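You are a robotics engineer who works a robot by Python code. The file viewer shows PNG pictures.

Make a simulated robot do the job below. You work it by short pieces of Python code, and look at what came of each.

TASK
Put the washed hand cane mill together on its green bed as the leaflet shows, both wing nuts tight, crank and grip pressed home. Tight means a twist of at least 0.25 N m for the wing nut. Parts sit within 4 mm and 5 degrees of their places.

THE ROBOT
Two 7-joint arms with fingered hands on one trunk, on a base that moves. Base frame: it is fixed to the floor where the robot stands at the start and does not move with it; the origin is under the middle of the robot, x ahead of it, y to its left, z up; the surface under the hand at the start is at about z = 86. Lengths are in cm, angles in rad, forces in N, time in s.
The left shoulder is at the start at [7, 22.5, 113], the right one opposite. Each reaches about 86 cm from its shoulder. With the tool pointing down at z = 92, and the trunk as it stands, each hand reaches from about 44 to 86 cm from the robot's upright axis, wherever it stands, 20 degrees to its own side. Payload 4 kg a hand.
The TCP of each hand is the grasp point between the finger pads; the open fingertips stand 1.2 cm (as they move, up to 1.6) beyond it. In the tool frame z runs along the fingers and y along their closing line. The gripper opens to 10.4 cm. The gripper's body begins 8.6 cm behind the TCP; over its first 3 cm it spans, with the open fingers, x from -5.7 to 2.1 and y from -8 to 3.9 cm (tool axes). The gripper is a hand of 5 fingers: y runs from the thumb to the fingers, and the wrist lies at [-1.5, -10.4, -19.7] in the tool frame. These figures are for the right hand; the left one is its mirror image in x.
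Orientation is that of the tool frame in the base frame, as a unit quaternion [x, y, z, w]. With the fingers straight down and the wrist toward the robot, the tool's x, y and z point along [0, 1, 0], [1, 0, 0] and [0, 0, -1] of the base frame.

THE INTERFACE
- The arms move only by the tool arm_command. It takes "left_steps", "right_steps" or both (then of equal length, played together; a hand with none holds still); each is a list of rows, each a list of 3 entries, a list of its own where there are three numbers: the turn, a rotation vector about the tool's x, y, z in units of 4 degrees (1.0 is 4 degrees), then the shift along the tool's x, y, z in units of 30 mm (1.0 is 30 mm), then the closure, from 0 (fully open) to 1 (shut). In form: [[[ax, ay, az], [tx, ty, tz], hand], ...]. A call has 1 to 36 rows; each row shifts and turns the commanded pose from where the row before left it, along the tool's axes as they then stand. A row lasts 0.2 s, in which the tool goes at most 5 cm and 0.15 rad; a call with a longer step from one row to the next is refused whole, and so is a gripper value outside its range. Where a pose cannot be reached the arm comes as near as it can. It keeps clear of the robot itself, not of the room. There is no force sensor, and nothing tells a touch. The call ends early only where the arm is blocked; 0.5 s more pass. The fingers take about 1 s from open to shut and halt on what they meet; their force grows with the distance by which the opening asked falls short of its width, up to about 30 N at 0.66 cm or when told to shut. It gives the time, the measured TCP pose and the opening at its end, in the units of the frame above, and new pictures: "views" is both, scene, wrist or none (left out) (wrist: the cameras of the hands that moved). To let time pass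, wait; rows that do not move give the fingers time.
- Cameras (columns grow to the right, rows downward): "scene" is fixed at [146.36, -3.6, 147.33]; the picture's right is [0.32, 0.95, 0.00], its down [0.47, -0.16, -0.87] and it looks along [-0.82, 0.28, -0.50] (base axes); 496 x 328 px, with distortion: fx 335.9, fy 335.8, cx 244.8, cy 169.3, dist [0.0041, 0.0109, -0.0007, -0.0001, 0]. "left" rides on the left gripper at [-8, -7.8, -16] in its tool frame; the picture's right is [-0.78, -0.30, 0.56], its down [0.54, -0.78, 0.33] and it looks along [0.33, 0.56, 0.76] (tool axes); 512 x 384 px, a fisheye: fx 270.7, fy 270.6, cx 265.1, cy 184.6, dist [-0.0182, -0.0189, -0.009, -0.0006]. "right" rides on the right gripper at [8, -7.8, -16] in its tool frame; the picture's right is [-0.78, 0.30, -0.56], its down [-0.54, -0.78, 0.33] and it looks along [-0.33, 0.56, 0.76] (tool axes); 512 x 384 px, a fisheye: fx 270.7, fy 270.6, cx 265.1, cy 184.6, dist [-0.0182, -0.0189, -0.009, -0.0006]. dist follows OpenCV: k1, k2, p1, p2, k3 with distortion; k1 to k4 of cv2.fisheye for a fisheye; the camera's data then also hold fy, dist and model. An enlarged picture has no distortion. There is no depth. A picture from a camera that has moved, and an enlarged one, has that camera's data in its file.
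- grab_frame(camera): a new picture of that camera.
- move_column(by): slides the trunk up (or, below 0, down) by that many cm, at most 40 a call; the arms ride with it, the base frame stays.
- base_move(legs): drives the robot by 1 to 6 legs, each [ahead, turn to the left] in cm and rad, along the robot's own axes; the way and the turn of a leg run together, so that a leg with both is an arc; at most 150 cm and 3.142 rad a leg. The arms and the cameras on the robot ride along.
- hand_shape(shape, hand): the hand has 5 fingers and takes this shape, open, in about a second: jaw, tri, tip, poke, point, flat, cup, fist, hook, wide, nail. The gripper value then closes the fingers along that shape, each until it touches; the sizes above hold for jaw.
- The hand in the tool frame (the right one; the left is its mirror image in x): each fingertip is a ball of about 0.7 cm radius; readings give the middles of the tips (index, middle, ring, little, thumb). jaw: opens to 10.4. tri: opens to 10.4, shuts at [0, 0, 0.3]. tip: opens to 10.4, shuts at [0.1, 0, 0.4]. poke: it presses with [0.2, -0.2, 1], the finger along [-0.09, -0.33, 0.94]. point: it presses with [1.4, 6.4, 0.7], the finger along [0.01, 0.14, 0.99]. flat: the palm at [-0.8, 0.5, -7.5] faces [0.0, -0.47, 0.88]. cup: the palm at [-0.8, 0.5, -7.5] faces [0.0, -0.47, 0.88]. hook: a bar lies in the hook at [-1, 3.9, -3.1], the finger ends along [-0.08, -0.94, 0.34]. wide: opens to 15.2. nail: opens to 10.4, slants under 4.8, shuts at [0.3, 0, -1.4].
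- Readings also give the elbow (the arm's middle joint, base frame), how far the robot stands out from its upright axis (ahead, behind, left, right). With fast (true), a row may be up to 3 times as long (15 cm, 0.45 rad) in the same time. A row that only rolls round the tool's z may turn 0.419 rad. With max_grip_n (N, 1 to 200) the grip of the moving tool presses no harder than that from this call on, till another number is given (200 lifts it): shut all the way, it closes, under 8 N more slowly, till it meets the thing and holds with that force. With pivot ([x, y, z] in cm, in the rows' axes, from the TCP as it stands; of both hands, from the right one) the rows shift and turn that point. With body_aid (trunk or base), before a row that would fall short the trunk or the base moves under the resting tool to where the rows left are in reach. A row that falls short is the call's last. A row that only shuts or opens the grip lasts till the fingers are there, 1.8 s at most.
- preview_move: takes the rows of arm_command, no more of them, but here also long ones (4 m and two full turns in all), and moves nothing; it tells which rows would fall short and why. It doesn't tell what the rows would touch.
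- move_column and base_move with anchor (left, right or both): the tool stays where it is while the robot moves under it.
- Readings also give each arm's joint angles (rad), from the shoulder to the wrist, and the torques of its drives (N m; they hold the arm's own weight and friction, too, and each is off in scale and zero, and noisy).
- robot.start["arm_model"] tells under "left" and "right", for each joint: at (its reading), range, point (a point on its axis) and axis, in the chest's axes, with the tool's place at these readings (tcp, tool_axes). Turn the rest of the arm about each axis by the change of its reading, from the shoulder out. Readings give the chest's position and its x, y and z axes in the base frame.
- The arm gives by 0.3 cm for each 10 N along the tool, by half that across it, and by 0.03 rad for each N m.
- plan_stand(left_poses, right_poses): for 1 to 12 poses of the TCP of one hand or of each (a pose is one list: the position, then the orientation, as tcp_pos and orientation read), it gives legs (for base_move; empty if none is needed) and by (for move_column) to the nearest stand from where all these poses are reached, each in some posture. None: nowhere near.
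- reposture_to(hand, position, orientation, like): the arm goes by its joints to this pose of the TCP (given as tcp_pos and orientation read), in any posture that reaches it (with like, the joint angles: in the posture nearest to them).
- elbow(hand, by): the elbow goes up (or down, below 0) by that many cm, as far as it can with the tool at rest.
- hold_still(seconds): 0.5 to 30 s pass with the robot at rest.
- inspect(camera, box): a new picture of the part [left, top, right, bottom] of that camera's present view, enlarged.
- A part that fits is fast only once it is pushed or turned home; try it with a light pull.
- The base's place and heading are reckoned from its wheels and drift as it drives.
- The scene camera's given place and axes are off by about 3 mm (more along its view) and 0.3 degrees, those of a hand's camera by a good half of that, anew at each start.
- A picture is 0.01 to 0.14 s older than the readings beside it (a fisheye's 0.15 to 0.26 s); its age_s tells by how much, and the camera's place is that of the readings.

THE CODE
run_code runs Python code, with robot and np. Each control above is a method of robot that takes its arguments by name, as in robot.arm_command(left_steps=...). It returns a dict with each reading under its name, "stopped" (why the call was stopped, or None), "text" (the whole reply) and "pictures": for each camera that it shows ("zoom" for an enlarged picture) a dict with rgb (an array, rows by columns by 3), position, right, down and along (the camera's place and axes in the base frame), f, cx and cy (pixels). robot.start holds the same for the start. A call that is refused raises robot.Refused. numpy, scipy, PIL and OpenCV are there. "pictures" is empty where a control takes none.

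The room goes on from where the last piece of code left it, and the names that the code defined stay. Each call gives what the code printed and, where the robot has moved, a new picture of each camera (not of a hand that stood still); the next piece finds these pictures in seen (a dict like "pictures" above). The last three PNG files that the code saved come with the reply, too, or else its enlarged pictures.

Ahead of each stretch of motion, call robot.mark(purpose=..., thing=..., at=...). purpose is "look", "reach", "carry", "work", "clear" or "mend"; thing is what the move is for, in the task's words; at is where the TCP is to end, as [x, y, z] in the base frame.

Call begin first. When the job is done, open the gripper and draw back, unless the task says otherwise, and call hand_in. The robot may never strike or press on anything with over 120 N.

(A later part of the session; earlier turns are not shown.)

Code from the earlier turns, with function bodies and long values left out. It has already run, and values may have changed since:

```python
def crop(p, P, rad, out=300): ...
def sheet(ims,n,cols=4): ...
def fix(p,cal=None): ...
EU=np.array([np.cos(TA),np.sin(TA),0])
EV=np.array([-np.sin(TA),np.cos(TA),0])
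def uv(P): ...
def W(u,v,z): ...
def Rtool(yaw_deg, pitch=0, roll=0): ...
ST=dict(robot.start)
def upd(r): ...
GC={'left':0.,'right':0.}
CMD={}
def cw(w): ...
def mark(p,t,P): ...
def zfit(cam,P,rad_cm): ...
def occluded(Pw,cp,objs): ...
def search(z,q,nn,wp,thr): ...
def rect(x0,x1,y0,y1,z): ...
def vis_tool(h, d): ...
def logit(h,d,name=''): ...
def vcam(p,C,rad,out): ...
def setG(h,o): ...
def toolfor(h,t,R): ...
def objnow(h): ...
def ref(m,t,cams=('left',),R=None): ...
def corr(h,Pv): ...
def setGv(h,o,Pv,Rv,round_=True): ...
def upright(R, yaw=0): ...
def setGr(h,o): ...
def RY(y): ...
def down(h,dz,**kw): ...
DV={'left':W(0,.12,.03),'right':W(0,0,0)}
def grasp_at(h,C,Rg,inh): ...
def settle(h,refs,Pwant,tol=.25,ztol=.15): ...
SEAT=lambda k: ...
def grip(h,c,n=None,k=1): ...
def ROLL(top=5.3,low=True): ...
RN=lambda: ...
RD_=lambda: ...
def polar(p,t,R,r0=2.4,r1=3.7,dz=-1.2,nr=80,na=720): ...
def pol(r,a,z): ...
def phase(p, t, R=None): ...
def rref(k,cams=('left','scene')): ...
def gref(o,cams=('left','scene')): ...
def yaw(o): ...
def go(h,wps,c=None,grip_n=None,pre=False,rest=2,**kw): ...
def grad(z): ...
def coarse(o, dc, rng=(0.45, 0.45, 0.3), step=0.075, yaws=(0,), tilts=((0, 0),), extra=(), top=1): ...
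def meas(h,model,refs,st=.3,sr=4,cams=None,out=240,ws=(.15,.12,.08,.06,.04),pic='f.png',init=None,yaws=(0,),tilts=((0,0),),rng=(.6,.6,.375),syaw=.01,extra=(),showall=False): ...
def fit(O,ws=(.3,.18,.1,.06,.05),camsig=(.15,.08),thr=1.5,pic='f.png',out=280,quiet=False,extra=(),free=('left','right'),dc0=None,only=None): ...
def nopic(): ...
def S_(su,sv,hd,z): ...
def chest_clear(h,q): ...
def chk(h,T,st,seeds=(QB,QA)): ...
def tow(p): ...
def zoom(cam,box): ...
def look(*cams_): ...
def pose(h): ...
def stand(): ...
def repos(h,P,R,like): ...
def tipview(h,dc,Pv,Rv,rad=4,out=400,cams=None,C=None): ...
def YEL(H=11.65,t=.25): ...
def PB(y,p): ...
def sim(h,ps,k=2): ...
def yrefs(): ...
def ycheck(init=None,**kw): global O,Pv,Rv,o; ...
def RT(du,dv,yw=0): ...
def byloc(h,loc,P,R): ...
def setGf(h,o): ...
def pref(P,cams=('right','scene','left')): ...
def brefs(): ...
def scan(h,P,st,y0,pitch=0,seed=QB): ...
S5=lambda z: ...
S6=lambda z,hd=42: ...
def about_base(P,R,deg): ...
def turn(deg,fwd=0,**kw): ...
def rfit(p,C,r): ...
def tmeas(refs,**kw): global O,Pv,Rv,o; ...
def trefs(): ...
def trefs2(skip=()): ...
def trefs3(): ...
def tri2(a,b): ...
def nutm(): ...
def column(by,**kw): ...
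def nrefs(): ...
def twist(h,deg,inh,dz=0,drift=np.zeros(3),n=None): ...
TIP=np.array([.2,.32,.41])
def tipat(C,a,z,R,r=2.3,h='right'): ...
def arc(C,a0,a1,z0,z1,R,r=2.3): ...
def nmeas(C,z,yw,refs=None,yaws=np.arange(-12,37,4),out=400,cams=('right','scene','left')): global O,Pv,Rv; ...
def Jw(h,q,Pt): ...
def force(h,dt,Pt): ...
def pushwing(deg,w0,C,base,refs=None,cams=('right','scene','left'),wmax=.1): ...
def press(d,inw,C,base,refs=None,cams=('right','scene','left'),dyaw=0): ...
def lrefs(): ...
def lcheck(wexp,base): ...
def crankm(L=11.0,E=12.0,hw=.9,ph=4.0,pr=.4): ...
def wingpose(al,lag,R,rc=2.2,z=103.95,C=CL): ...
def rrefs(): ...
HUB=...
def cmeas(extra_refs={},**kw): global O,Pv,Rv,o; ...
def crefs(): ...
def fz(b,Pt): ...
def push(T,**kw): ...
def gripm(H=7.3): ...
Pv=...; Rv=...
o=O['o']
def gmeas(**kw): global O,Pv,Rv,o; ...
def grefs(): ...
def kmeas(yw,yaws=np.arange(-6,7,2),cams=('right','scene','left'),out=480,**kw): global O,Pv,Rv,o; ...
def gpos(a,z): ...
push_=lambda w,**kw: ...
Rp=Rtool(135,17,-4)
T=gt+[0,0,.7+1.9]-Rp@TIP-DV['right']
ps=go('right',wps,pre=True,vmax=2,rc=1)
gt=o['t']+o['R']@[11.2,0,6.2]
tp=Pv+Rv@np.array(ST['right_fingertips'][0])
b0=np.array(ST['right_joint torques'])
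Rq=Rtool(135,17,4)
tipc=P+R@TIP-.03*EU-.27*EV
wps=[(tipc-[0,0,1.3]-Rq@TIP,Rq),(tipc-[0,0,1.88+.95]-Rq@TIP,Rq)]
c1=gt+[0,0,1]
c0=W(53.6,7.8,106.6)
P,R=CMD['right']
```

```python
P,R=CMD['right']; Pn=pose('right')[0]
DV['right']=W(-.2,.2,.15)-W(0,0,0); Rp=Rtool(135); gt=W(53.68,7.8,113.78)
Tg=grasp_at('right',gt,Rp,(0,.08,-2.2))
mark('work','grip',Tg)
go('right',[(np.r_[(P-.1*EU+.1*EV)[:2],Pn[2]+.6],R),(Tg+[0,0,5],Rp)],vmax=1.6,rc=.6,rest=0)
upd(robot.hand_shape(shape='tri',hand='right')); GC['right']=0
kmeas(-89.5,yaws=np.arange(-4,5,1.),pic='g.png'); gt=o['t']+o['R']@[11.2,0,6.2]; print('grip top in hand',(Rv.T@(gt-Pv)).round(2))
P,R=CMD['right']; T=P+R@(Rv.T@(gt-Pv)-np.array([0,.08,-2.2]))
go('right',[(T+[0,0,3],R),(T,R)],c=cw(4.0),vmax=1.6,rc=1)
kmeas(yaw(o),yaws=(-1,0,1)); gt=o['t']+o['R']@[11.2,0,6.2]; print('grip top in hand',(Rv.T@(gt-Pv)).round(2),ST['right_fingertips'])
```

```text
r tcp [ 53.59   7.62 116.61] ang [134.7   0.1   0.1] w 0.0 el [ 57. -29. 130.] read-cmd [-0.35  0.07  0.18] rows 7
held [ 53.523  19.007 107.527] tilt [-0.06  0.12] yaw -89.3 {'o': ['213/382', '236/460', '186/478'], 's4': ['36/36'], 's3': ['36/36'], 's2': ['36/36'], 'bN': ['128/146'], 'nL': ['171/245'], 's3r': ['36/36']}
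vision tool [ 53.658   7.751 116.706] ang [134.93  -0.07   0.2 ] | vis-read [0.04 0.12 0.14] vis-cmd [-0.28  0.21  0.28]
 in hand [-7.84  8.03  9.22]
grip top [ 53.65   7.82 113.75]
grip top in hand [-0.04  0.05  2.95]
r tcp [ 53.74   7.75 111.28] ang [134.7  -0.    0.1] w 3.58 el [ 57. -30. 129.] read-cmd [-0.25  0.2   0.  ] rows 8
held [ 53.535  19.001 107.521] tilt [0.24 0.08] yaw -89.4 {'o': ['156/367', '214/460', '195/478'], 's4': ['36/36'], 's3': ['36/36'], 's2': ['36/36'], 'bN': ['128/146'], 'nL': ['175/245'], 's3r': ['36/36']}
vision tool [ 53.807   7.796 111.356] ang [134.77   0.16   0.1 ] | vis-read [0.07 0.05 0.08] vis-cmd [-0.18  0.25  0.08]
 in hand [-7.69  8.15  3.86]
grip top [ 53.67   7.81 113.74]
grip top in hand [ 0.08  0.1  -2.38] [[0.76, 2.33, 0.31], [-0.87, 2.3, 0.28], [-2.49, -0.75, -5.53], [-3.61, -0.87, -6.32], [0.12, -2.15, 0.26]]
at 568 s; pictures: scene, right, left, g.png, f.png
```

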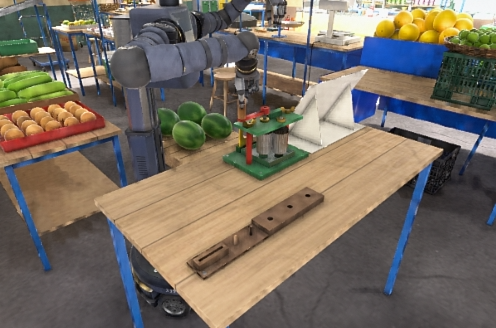

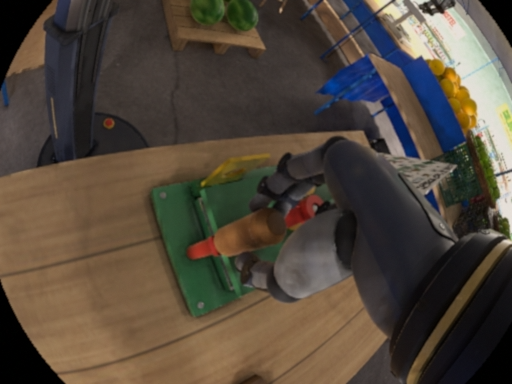

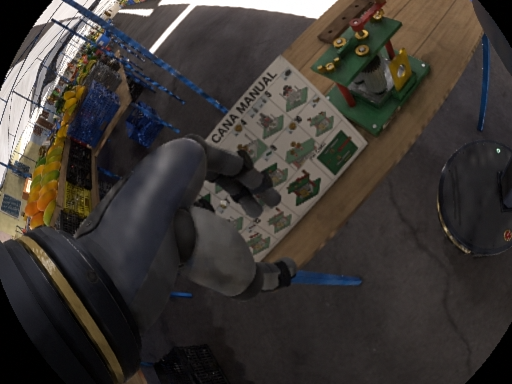

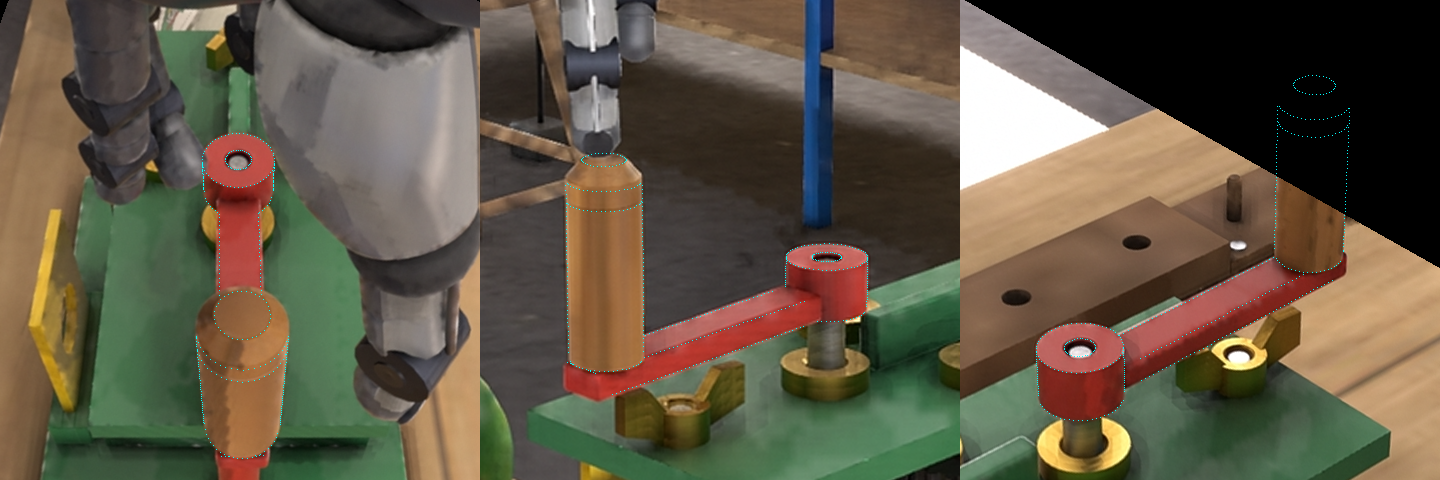

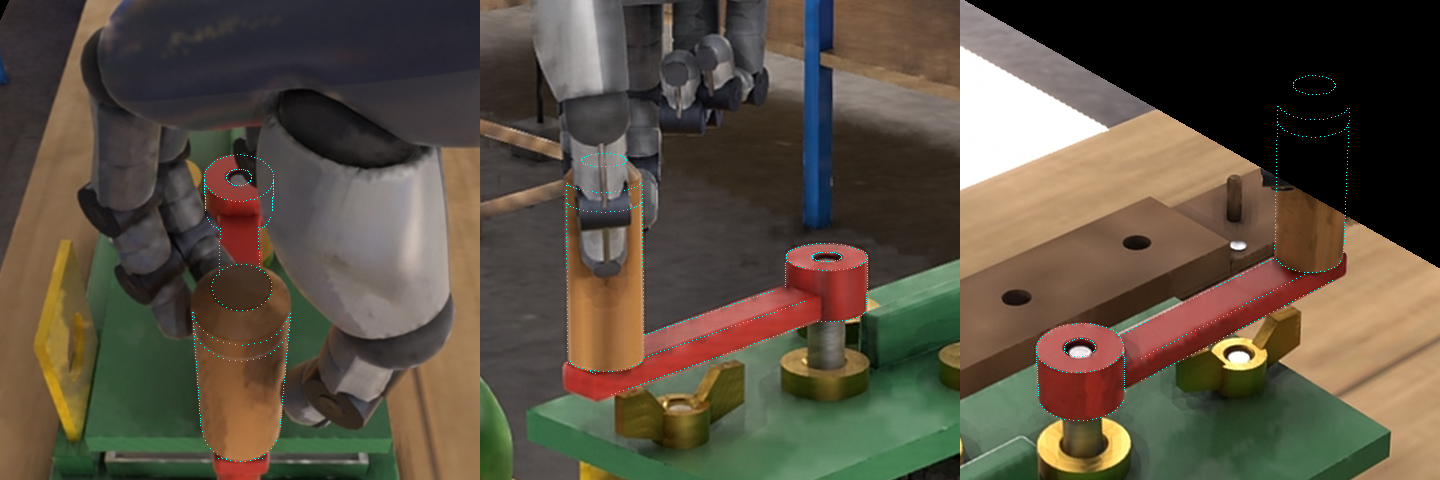

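```python
b0=np.array(ST['right_joint torques'])
grip('right',1,11,k=2)
look('scene'); c0=W(53.65,7.8,106.6); i1=crop(fix(zfit('scene',c0,2.2)),c0,2.5,500); z1=pose('right')[0][2]
P,R=CMD['right']; mark('work','grip',P+[0,0,.6])
go('right',[(P+[0,0,.65],R)],vmax=.4,rest=1); fz(b0,CMD['right'][0])
look('scene'); i2=crop(fix(zfit('scene',c0,2.2)),c0,2.5,500); print('tcp rose',pose('right')[0][2]-z1)
sheet([i1,i2],'a.png',2)
kmeas(-89.4,yaws=np.arange(-3,4,1.)); gt=o['t']+o['R']@[11.2,0,6.2]; print('grip top in hand',(Rv.T@(gt-Pv)).round(2),ST['right_fingertips'])
```

```text
r grip w 1.9 tips [[0.87, 1.61, 0.43], [-0.9, 1.72, 0.36], [-0.01, -1.71, 0.32]] read-cmd [-0.27  0.22  0.02]
r tcp [ 54.     7.83 112.07] ang [134.7  -0.2   0.2] w 1.76 el [ 57. -29. 129.] read-cmd [0.01 0.28 0.14] rows 5
force u,v,z [0.5 0.7 0.3] res [-0.35 -0.68  0.06 -0.34  0.05 -0.07  0.07]
tcp rose 0.769999999999996
held [ 53.556  18.897 107.505] tilt [-0.34  0.44] yaw -88.6 {'o': ['110/368', '182/459', '183/478'], 's4': ['36/36'], 's3': ['36/36'], 's2': ['36/36'], 'bN': ['132/146'], 'nL': ['182/244'], 's3r': ['36/36']}
vision tool [ 54.224   7.944 112.152] ang [134.97  -0.25   0.15] | vis-read [0.22 0.12 0.08] vis-cmd [0.24 0.4  0.23]
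 in hand [-7.27  8.2   4.68]
grip top [ 53.79   7.75 113.79]
grip top in hand [ 0.45  0.18 -1.64] [[0.87, 1.61, 0.43], [-0.87, 1.56, 0.35], [-2.42, -0.54, -6.56], [-3.79, -0.57, -7.03], [-0.08, -1.59, 0.32]]
at 571 s; pictures: scene, right, a.png, f.png
```

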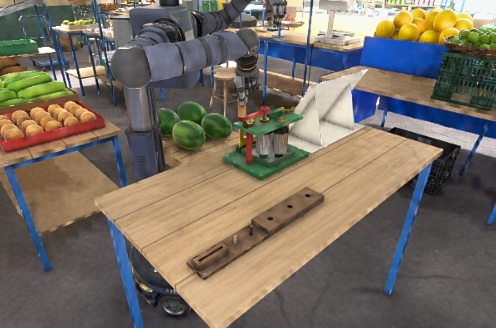

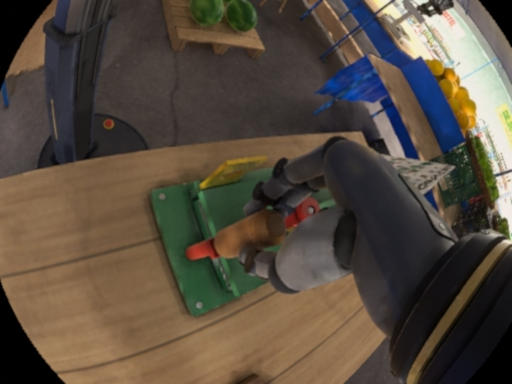

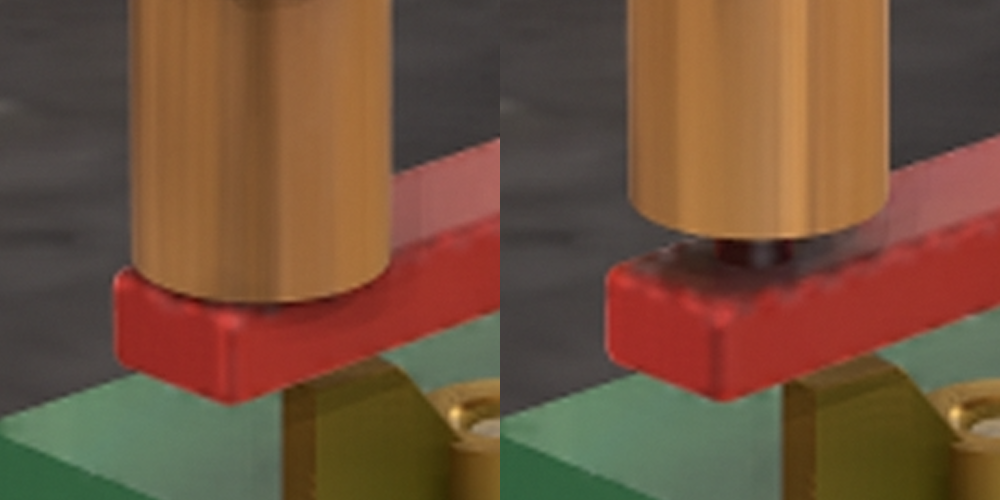

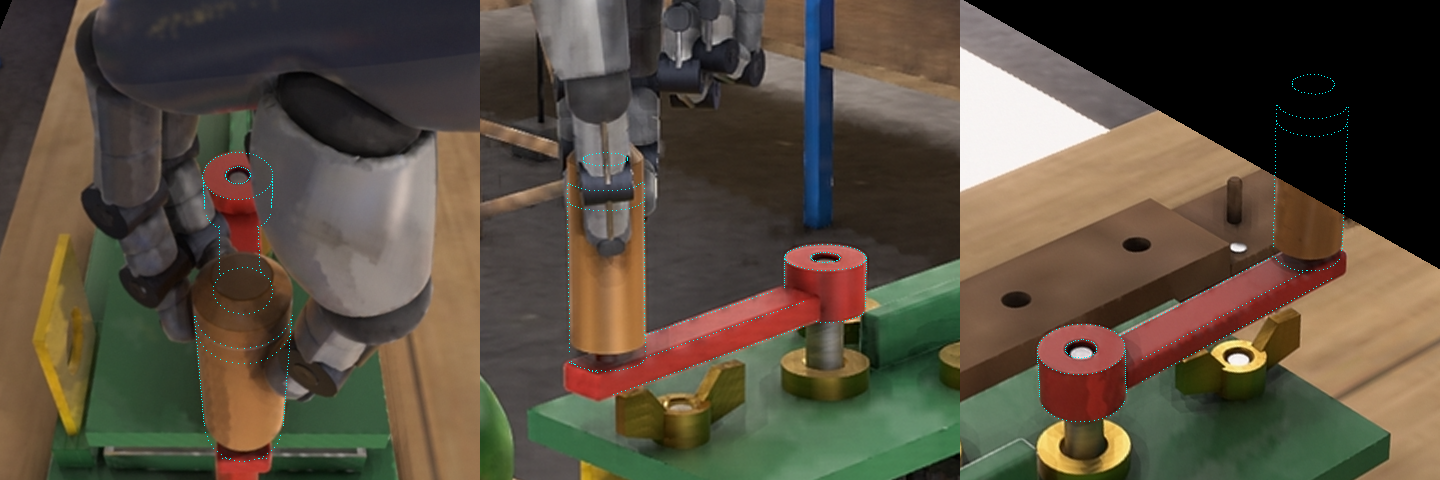

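```python
mark('mend','grip',CMD['right'][0])
grip('right',cw(4.2),k=2)
look('scene','left'); i3=crop(fix(zfit('scene',c0,2.2)),c0,2.5,500); i4=crop(fix(zfit('left',c0,2.2)),c0,2.5,500)
sheet([i1,i3,i4],'a.png',3)
```

```text
r grip w 4.07 tips [[0.88, 2.8, 0.41], [-0.94, 2.8, 0.39], [0.0, -2.87, 0.26]] read-cmd [-0.    0.29  0.13]
at 573 s; pictures: scene, right, a.png
```

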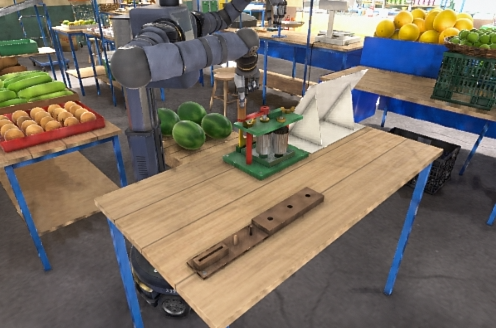

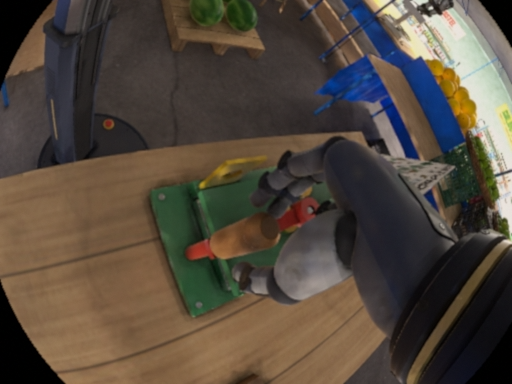

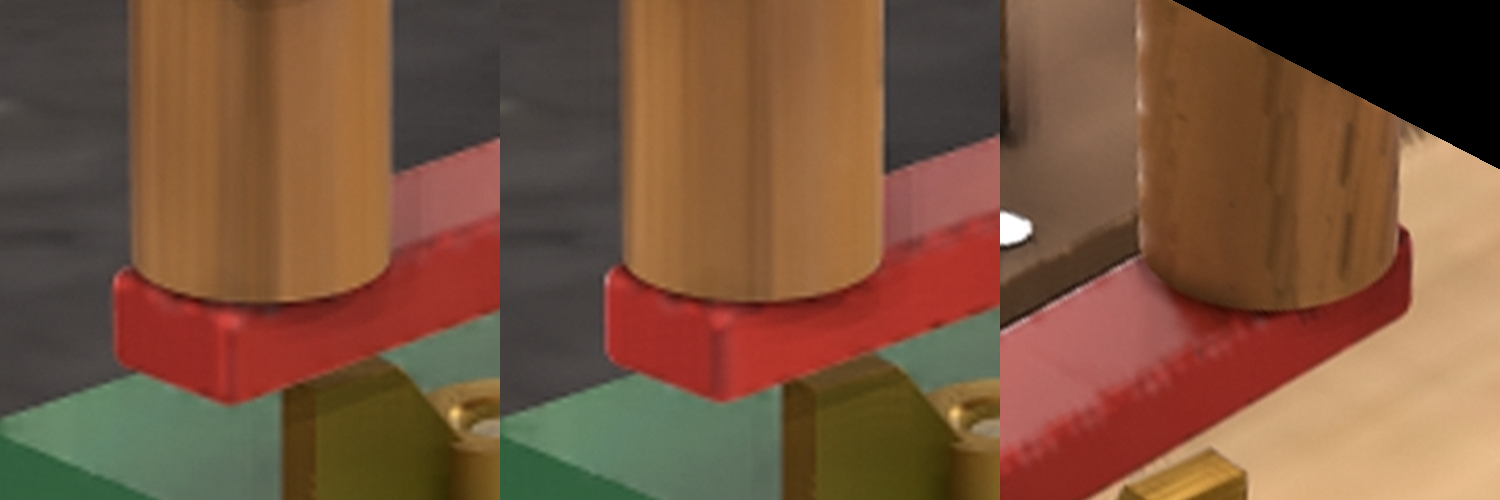

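```python
P,R=CMD['right']; Rq=Rtool(135,17,4); DV['right']=W(-.15,.25,.18)-W(0,0,0)
gt=W(53.65,7.81,113.75); EY=Rtool(135)[:,1]
T=gt+.25*EY+[0,0,.7+1.9]-Rq@TIP-DV['right']
mark('mend','grip',T-[0,0,2.3])
go('right',[(P+[0,0,3.4],R),(T,Rq)],vmax=2,rc=1,rest=0,grip_n=200)
upd(robot.hand_shape(shape='poke',hand='right')); GC['right']=0
kmeas(-89.5,yaws=np.arange(-3,4,1.)); gt=o['t']+o['R']@[11.2,0,6.2]
tp=Pv+Rv@np.array(ST['right_fingertips'][0]); print('tip - grip top',uv(tp)-uv(gt),ST['right_fingertips'],ST['right_joint torques'],uv(CMD['right'][0]))
c1=gt+[0,0,1.5]; sheet([crop(fix(zfit(c,c1,3.5)),c1,3.5,450) for c in('scene','right')],'a.png',2)
```

```text
r tcp [ 53.92   7.67 116.43] ang [134.7 -14.4   9.4] w 4.09 el [ 56. -31. 130.] read-cmd [-0.16  0.07 -0.02] rows 7
held [ 53.597  18.865 107.475] tilt [-0.06  0.36] yaw -89.0 {'o': ['121/419', '246/460', '198/478'], 's4': ['36/36'], 's3': ['36/36'], 's2': ['36/36'], 'bN': ['130/146'], 'nL': ['178/245'], 's3r': ['36/36']}
vision tool [ 53.983   7.752 116.468] ang [134.95 -14.27   9.44] | vis-read [0.04 0.05 0.04] vis-cmd [-0.1   0.15  0.01]
 in hand [-8.22  5.15 10.51]
grip top [ 53.78   7.71 113.75]
tip - grip top [-0.383  0.249  2.544] [[0.25, 0.48, 0.35], [-0.93, -0.38, -4.1], [-2.52, -0.72, -5.3], [-3.6, -0.82, -5.56], [1.03, 0.16, -3.91]] [7.73, 1.02, 4.55, 2.02, 0.81, 0.4, -0.13] [ 54.083   7.6   116.454]
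at 576 s; pictures: scene, right, f.png, a.png
```

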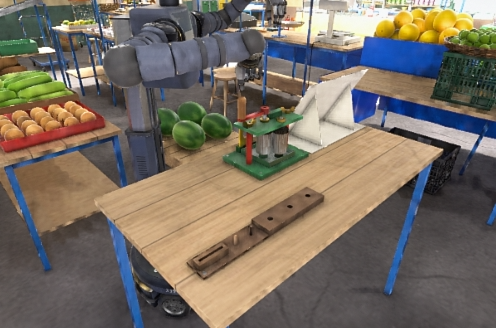

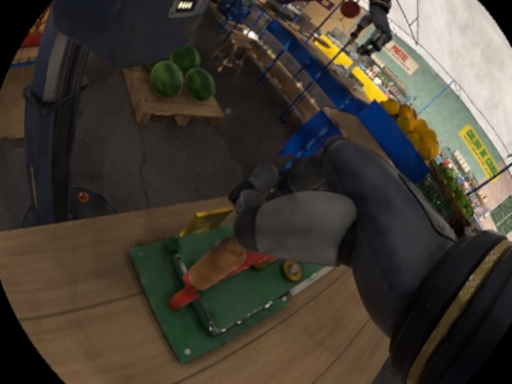

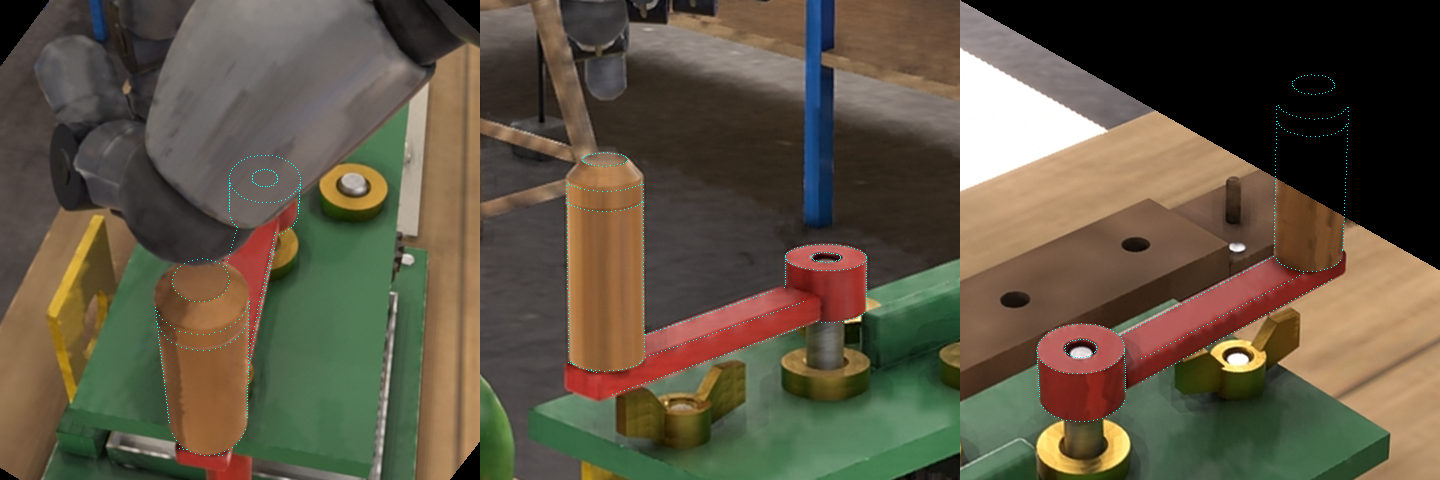

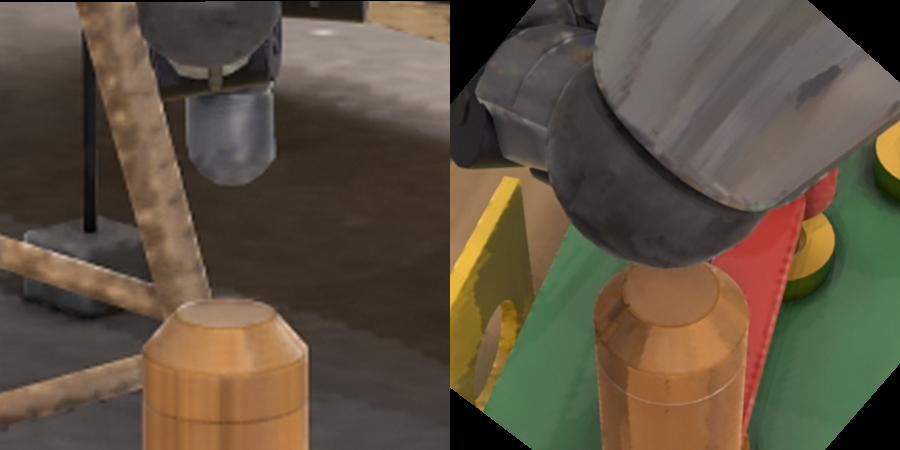

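```python
P,R=CMD['right']; b0=np.array(ST['right_joint torques'])
P1=P+.12*EY
mark('work','grip',P1-[0,0,2.3])
go('right',[(P1-[0,0,1.2],R),(P1-[0,0,1.85+1.3]+.08*EU,R)],vmax=.6,rc=.3,endslow=.5)
fz(b0,CMD['right'][0]); print(ST['right_fingertips'])
look('scene','right'); c1=gt+[0,0,1]
sheet([crop(fix(zfit(c,c1,3.5)),c1,3.5,500) for c in('scene','right')]+[crop(fix(zfit('scene',c0,2.2)),c0,2.5,500)],'a.png',3)
```

```text
r tcp [ 53.62   7.76 114.28] ang [134.6 -14.4   9.7] w 0.0 el [ 56. -31. 129.] read-cmd [-0.46  0.07  0.98] rows 11
force u,v,z [ -0.2   1.8 -20.7] res [ 0.76  0.45 -0.    0.39 -0.14  0.02 -0.06]
[[0.24, -0.17, 0.13], [-0.86, -0.43, -4.6], [-2.5, -0.7, -5.47], [-3.66, -0.78, -6.08], [0.64, -0.28, -4.03]]
at 579 s; pictures: scene, right, a.png
```

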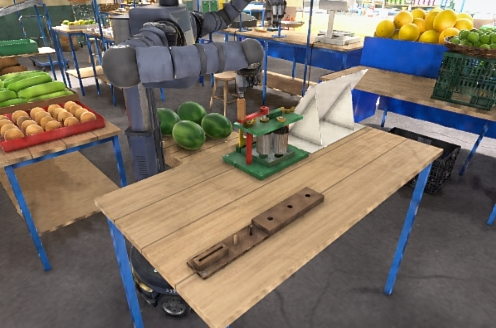

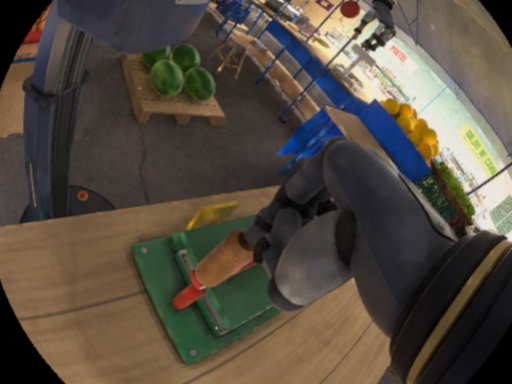

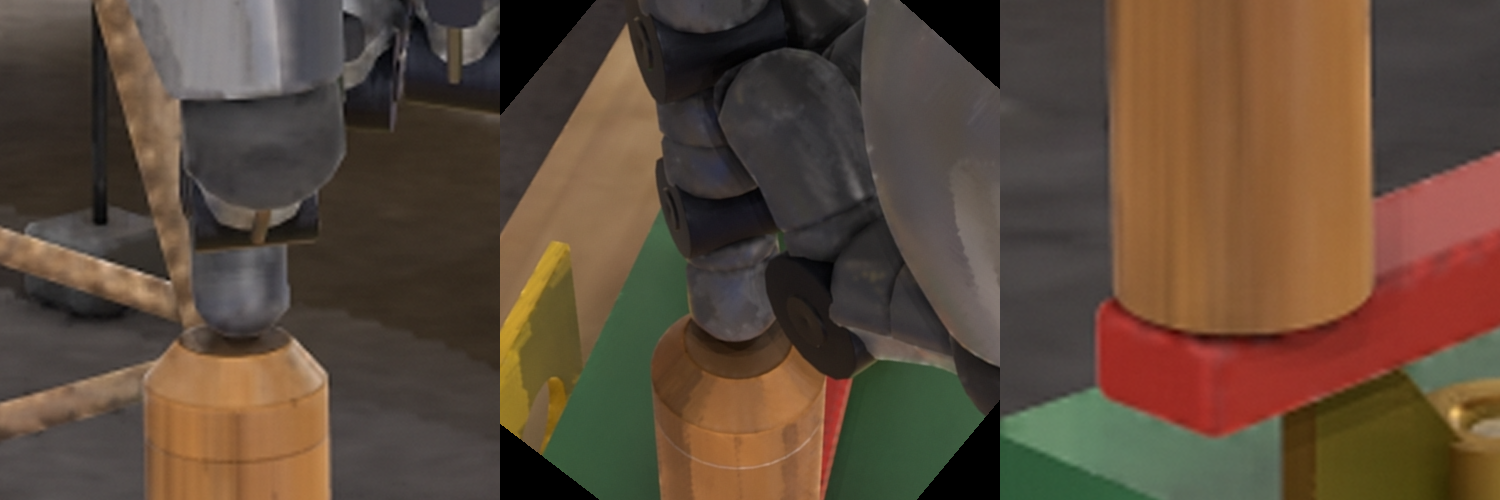

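```python
P,R=CMD['right']
push((P-[0,0,1.9]+.35*EU-.2*EV,R),vmax=.45)
fz(b0,CMD['right'][0]); print(ST['right_fingertips'],ST['stopped'])
look('scene','right')
sheet([crop(fix(zfit(c,c1,3.5)),c1,3.5,500) for c in('scene','right')]+[crop(fix(zfit('scene',c0,2.2)),c0,2.5,500)],'a.png',3)
```

```text
STOPPED stopped in row 9 (right hand): the arm was blocked; the commanded pose is now the measured one
r tcp [ 54.59   7.86 114.22] ang [134.5 -15.3  10.5] w 0.0 el [ 56. -31. 129.] read-cmd [0.16 0.37 2.82] rows 9
short: clock: 580.8
left_tcp_pos: [-5.07, 60.78, 128.98]
left_orientation: [0.664, 0.748, 0.001, 0.002]
left_grip_width: 3.82
left_shape: tri
left_fingertips: [[-0.86, 2.69, 0.39], [0.81, 2.73, 0.4], 
force u,v,z [-1.4  0.7 -9.3] res [-0.08  0.31 -0.    0.07  0.04  0.01 -0.05]
[[0.29, -0.48, 0.07], [-0.86, -0.43, -4.6], [-2.5, -0.7, -5.47], [-3.66, -0.78, -6.08], [0.64, -0.28, -4.03]] stopped in row 9 (right hand): the arm was blocked; the commanded pose is now the measured one
at 581 s; pictures: scene, right, a.png
```

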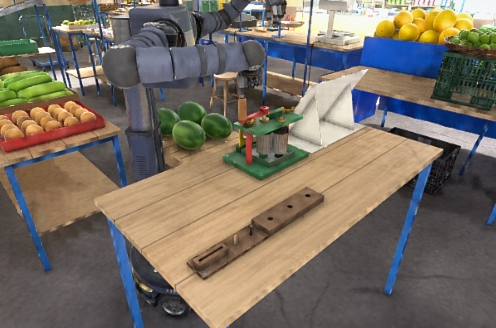

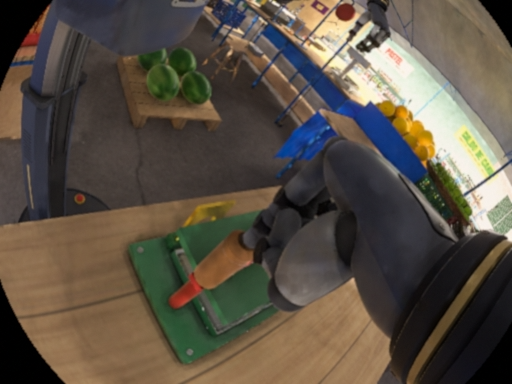

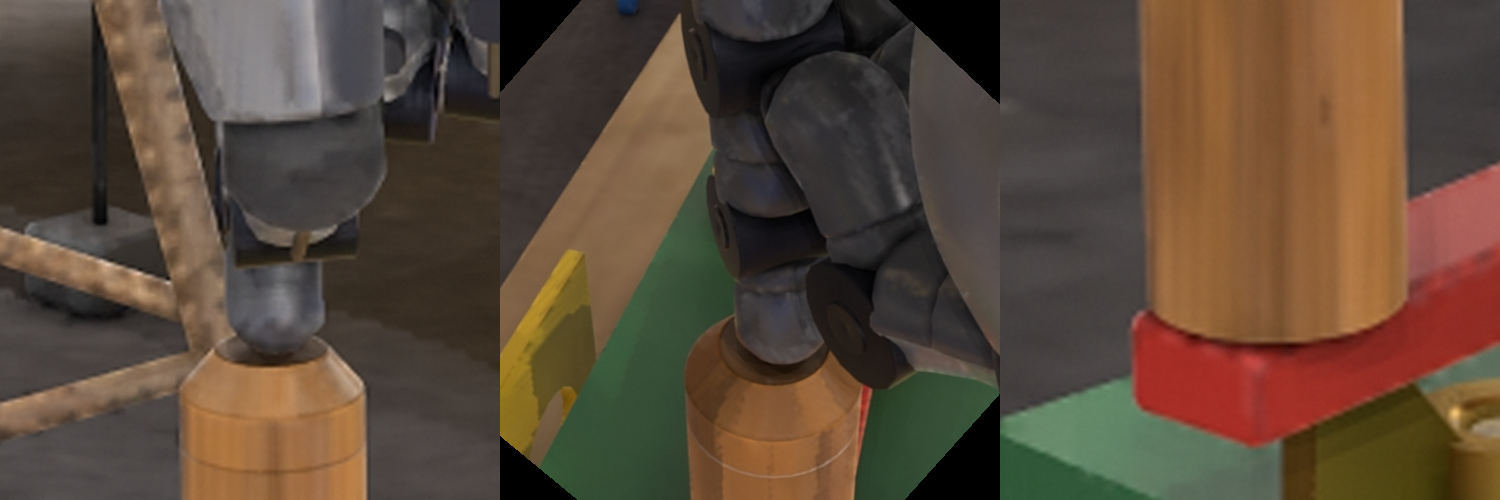

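```python
P,R=CMD['right']
DV['right']=W(-.15,.22,.15)-W(0,0,0); Rp=Rtool(135); gt=W(54.25,7.82,113.75)
Tg=grasp_at('right',gt,Rp,(0,.08,-2.2))
mark('work','grip',Tg)
go('right',[(P+[0,0,1.0],R),(Tg+[0,0,5],Rp)],vmax=1.6,rc=.5,rest=0)
upd(robot.hand_shape(shape='tri',hand='right')); GC['right']=0
kmeas(-86.5,yaws=np.arange(-4,5,1.),pic='g.png'); gt=o['t']+o['R']@[11.2,0,6.2]; print('grip top in hand',(Rv.T@(gt-Pv)).round(2))
P,R=CMD['right']; T=P+R@(Rv.T@(gt-Pv)-np.array([0,.08,-2.2]))
go('right',[(T+[0,0,3],R),(T,R)],c=cw(3.9),vmax=1.6,rc=1)
kmeas(yaw(o),yaws=(-1,0,1)); gt=o['t']+o['R']@[11.2,0,6.2]; print('grip top in hand',(Rv.T@(gt-Pv)).round(2),ST['right_fingertips'])
```

```text
r tcp [ 54.25   7.45 116.14] ang [134.9   0.   -0.2] w 0.0 el [ 58. -29. 129.] read-cmd [-0.21 -0.09 -0.26] rows 6
held [ 53.552  19.015 107.53 ] tilt [0.25 0.21] yaw -86.0 {'o': ['182/402', '233/460', '191/480'], 's4': ['36/36'], 's3': ['36/36'], 's2': ['36/36'], 'bN': ['129/146'], 'nL': ['175/245'], 's3r': ['36/36']}
vision tool [ 54.21    7.616 116.128] ang [135.02   0.17  -0.26] | vis-read [-0.01  0.19  0.01] vis-cmd [-0.25  0.07 -0.27]
 in hand [-7.61  8.57  8.54]
grip top [ 54.37   7.87 113.77]
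grip top in hand [-0.29  0.08  2.36]
r tcp [ 54.53   7.65 111.55] ang [134.9   0.   -0.2] w 3.87 el [ 57. -29. 129.] read-cmd [-0.14 -0.09 -0.29] rows 8
held [ 53.55   19.014 107.526] tilt [0.16 0.15] yaw -85.9 {'o': ['157/382', '210/460', '198/480'], 's4': ['36/36'], 's3': ['36/36'], 's2': ['36/36'], 'bN': ['128/146'], 'nL': ['172/245'], 's3r': ['36/36']}
vision tool [ 54.593   7.813 111.617] ang [134.96   0.21  -0.26] | vis-read [0.07 0.16 0.07] vis-cmd [-0.07  0.07 -0.22]
 in hand [-7.18  8.69  4.04]
grip top [ 54.38   7.86 113.75]
grip top in hand [ 0.12  0.17 -2.14] [[0.91, 2.59, 0.41], [-0.95, 2.62, 0.49], [-2.5, -0.7, -5.47], [-3.7, -0.82, -6.16], [-0.04, -2.7, 0.34]]
at 586 s; pictures: scene, right, g.png, f.png
```

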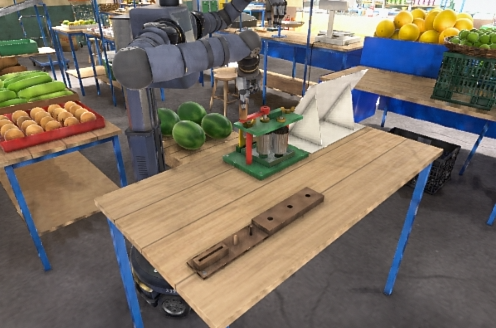

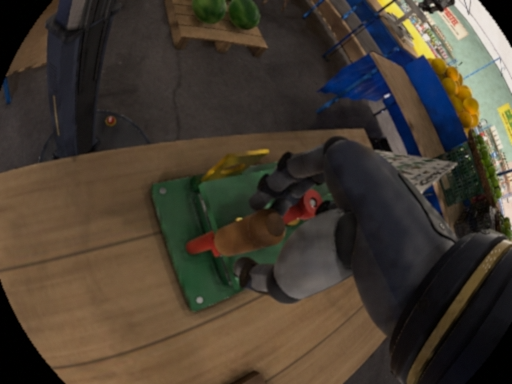

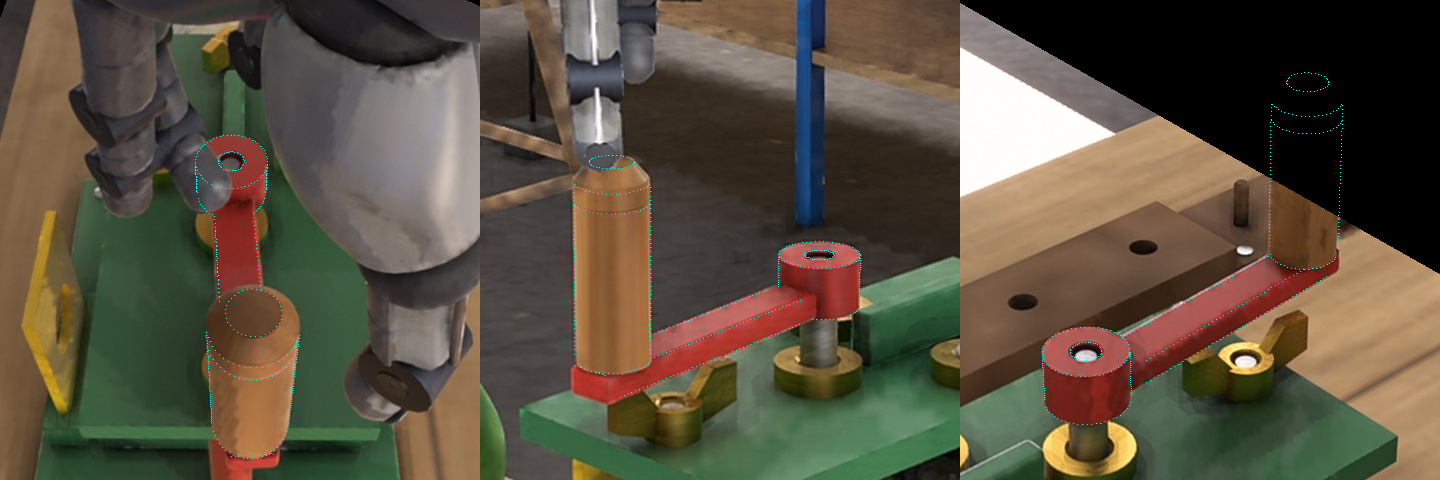

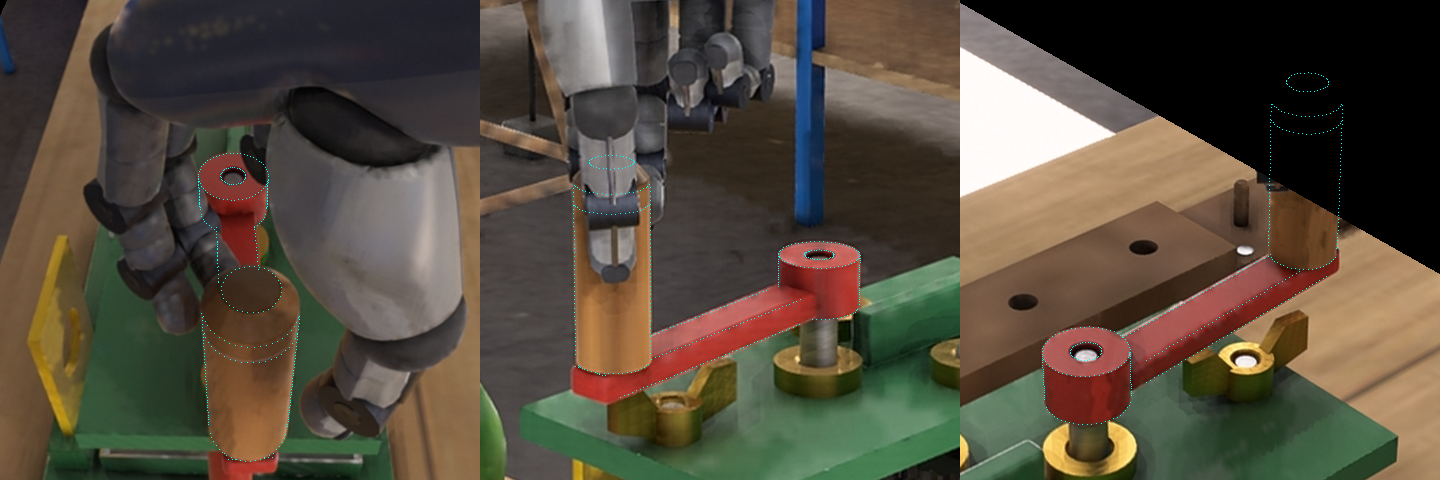

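```python
b0=np.array(ST['right_joint torques'])
P,R=CMD['right']
go('right',[(P+R@np.array([.1,.08,0]),R)],c=cw(3.3),rest=0)
grip('right',1,6,k=3)
P,R=CMD['right']; mark('work','crank',P-.85*EU)
go('right',[(P-.9*EU-.03*EV,R)],vmax=.5,rest=1); fz(b0,CMD['right'][0])
look('scene'); c0=W(53.65,7.8,106.6); i1=crop(fix(zfit('scene',c0,2.2)),c0,2.5,500); z1=pose('right')[0][2]
P,R=CMD['right']; mark('work','grip',P+[0,0,.3])
go('right',[(P+[0,0,.3],R)],vmax=.3,rest=1); fz(b0,CMD['right'][0])
look('scene'); i2=crop(fix(zfit('scene',c0,2.2)),c0,2.5,500); print('tcp rose',pose('right')[0][2]-z1)
sheet([i1,i2],'a.png',2)
kmeas(-89.4,yaws=np.arange(-3,4,1.)); gt=o['t']+o['R']@[11.2,0,6.2]; print('grip top in hand',(Rv.T@(gt-Pv)).round(2),ST['right_fingertips'])
```

```text
r tcp [ 54.41   7.65 111.58] ang [134.9   0.   -0.2] w 3.29 el [ 57. -29. 129.] read-cmd [-0.13 -0.08 -0.26] rows 1
r grip w 1.88 tips [[0.91, 1.54, 0.48], [-0.82, 1.63, 0.34], [0.0, -1.75, 0.26]] read-cmd [-0.12 -0.07 -0.27]
r tcp [ 53.4    7.74 111.49] ang [134.9   0.1  -0.3] w 1.88 el [ 57. -30. 129.] read-cmd [-0.23  0.04 -0.35] rows 5
force u,v,z [-0.5  0.1 -0.8] res [-0.33 -0.01  0.03 -0.16  0.07  0.01  0.02]
r tcp [ 53.56   7.68 111.71] ang [135.1   0.2  -0.2] w 1.85 el [ 57. -30. 129.] read-cmd [-0.07 -0.02 -0.43] rows 4
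force u,v,z [-0.5 -1.7  3. ] res [-0.3   0.58  0.05  0.07  0.02  0.1  -0.01]
tcp rose 0.21999999999999886
held [ 53.595  18.968 107.504] tilt [0.06 0.47] yaw -89.9 {'o': ['131/367', '217/460', '190/478'], 's4': ['36/36'], 's3': ['36/36'], 's2': ['36/36'], 'bN': ['128/146'], 'nL': ['168/246'], 's3r': ['36/36']}
vision tool [ 53.772   7.734 111.681] ang [135.13   0.2   -0.21] | vis-read [ 0.21  0.05 -0.03] vis-cmd [ 0.14  0.03 -0.46]
 in hand [-7.84  8.07  4.13]
grip top [ 53.62   7.82 113.8 ]
grip top in hand [ 0.04  0.15 -2.11] [[0.91, 1.54, 0.48], [-0.82, 1.63, 0.34], [-2.48, -0.55, -6.63], [-3.68, -0.5, -6.93], [0.0, -1.81, 0.29]]
at 591 s; pictures: scene, right, a.png, f.png
```

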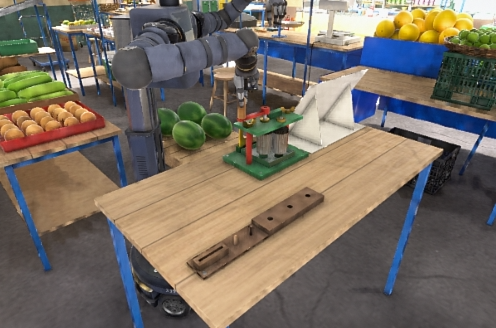

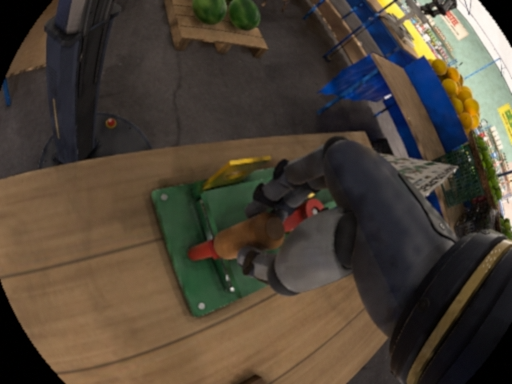

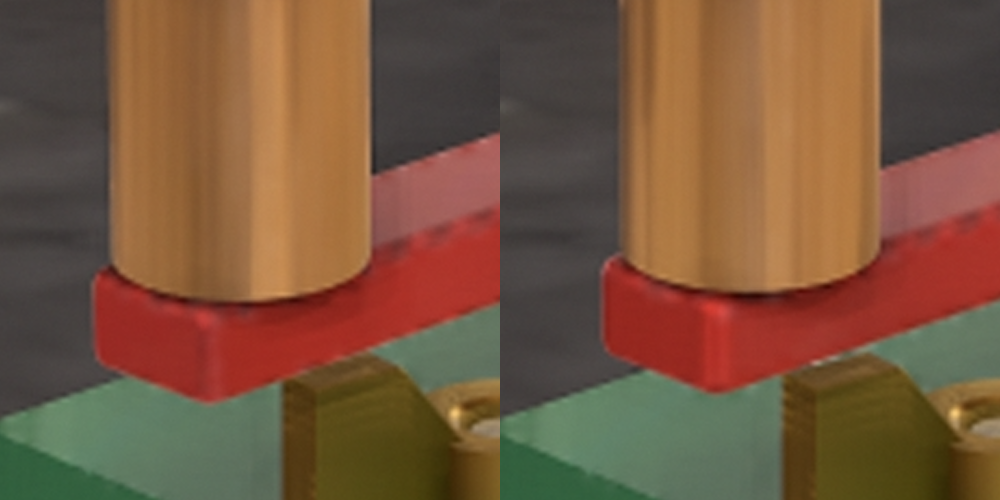

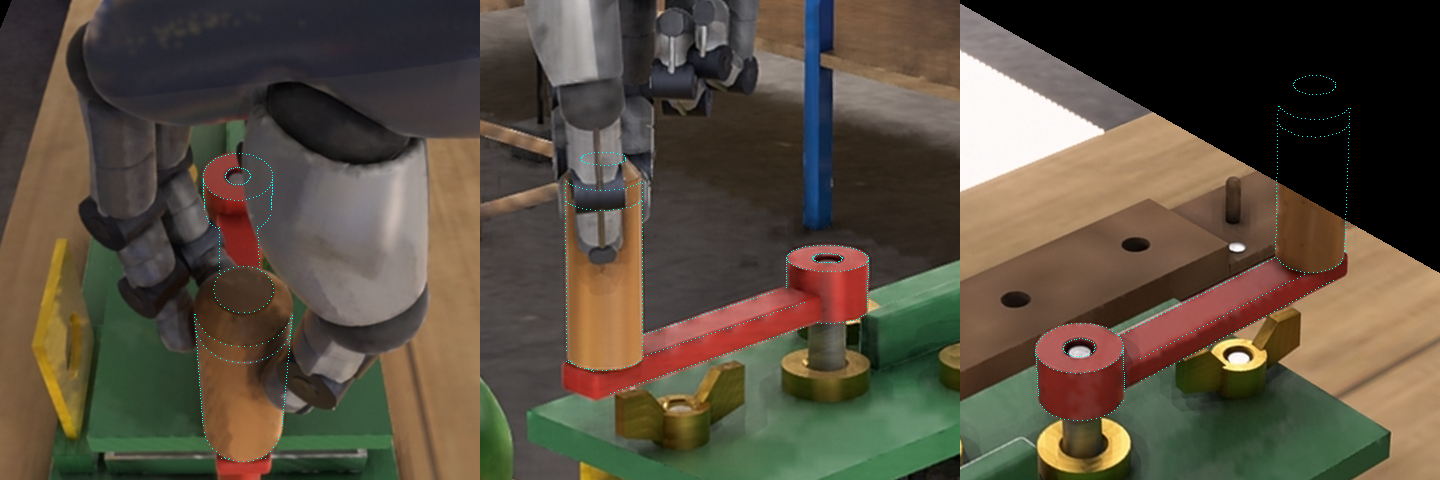

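```python
P,R=CMD['right']
mark('clear','grip',P+[0,0,4])
go('right',[(P-[0,0,.25],R)],vmax=.5,rest=0)
grip('right',cw(4.6),k=2)
DV['right']=W(-.05,.03,-.22)-W(0,0,0); Rp=Rtool(141); hub=W(53.54,18.98,107.51)
Th=grasp_at('right',hub,Rp,(0,.08,-.35)); P,R=CMD['right']
wps=[(P+[0,0,4.6],R),(np.r_[(Th-2.5*EV)[:2],P[2]+4.3],Rp),(Th+[0,0,3],Rp),(Th,Rp)]
ps=go('right',wps,pre=True,vmax=2.5,rc=1.5); sim('right',ps); print([uv(p).round(1) for p,_ in ps])
mark('work','crank',Th)
go('right',wps,vmax=2.5,rc=1.5,endslow=.5)
O,Pv,Rv=meas('right',HUB,{k:v for k,v in crefs().items() if k!='nR'},init=(hub,RY(-89.9)),st=.1,sr=.3,cams=('right','scene','left'),out=400,rng=(.075,.075,.075)); print(ST['right_fingertips'])
```

```text
r tcp [ 53.42   7.59 111.69] ang [134.9   0.   -0.2] w 1.85 el [ 57. -30. 129.] read-cmd [-0.21 -0.11 -0.2 ] rows 2
r grip w 4.56 tips [[0.91, 3.02, 0.45], [-0.96, 2.95, 0.38], [-0.03, -3.03, 0.27]] read-cmd [-0.22 -0.11 -0.22]
14 every row is in reach
min margin (np.float64(0.27), np.int64(4), array([ 54.,   8., 112.])) min clearance ('D', np.float64(5.5), array([ 54.,  19., 107.])) end q [ 1.28  1.08 -1.29  2.03  1.95 -1.21 -0.88] el [ 63. -17. 125.]
[array([ 53.6,   7.7, 112.5]), array([ 53.6,   7.7, 113.8]), array([ 53.6,   7.9, 115.8]), array([ 53.6,   9.6, 116.4]), array([ 53.6,  12. , 116.3]), array([ 53.6,  14.4, 116.3]), array([ 53.7,  16.5, 115.6]), array([ 53.7,  17.5, 113.6]), array([ 53.7,  18.5, 111.3]), array([ 53.7,  18.9, 109.3]), array([ 53.7,  18.9, 107.9]), array([ 53.7,  18.9, 107.4])]
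r tcp [ 53.41  18.73 106.99] ang [141.1   0.3  -0.2] w 4.57 el [ 63. -18. 126.] read-cmd [-0.24 -0.17 -0.39] rows 15
held [ 53.621  19.001 107.51 ] tilt [0.54 1.08] yaw -89.9 {'o': ['144/192', '67/184', '40/196'], 's4': ['36/36'], 's3': ['36/36'], 's2': ['36/36'], 'bN': ['130/146'], 'nL': ['173/245']}
vision tool [ 53.473  18.917 107.154] ang [141.8   -0.02  -0.46] | vis-read [0.06 0.19 0.16] vis-cmd [-0.18  0.02 -0.23]
 in hand [-0.16 -0.07 -0.36]
[[0.91, 3.02, 0.45], [-0.96, 2.95, 0.38], [-2.49, -0.61, -5.52], [-3.62, -0.82, -6.31], [-0.03, -3.03, 0.27]]
at 596 s; pictures: scene, right, f.png
```

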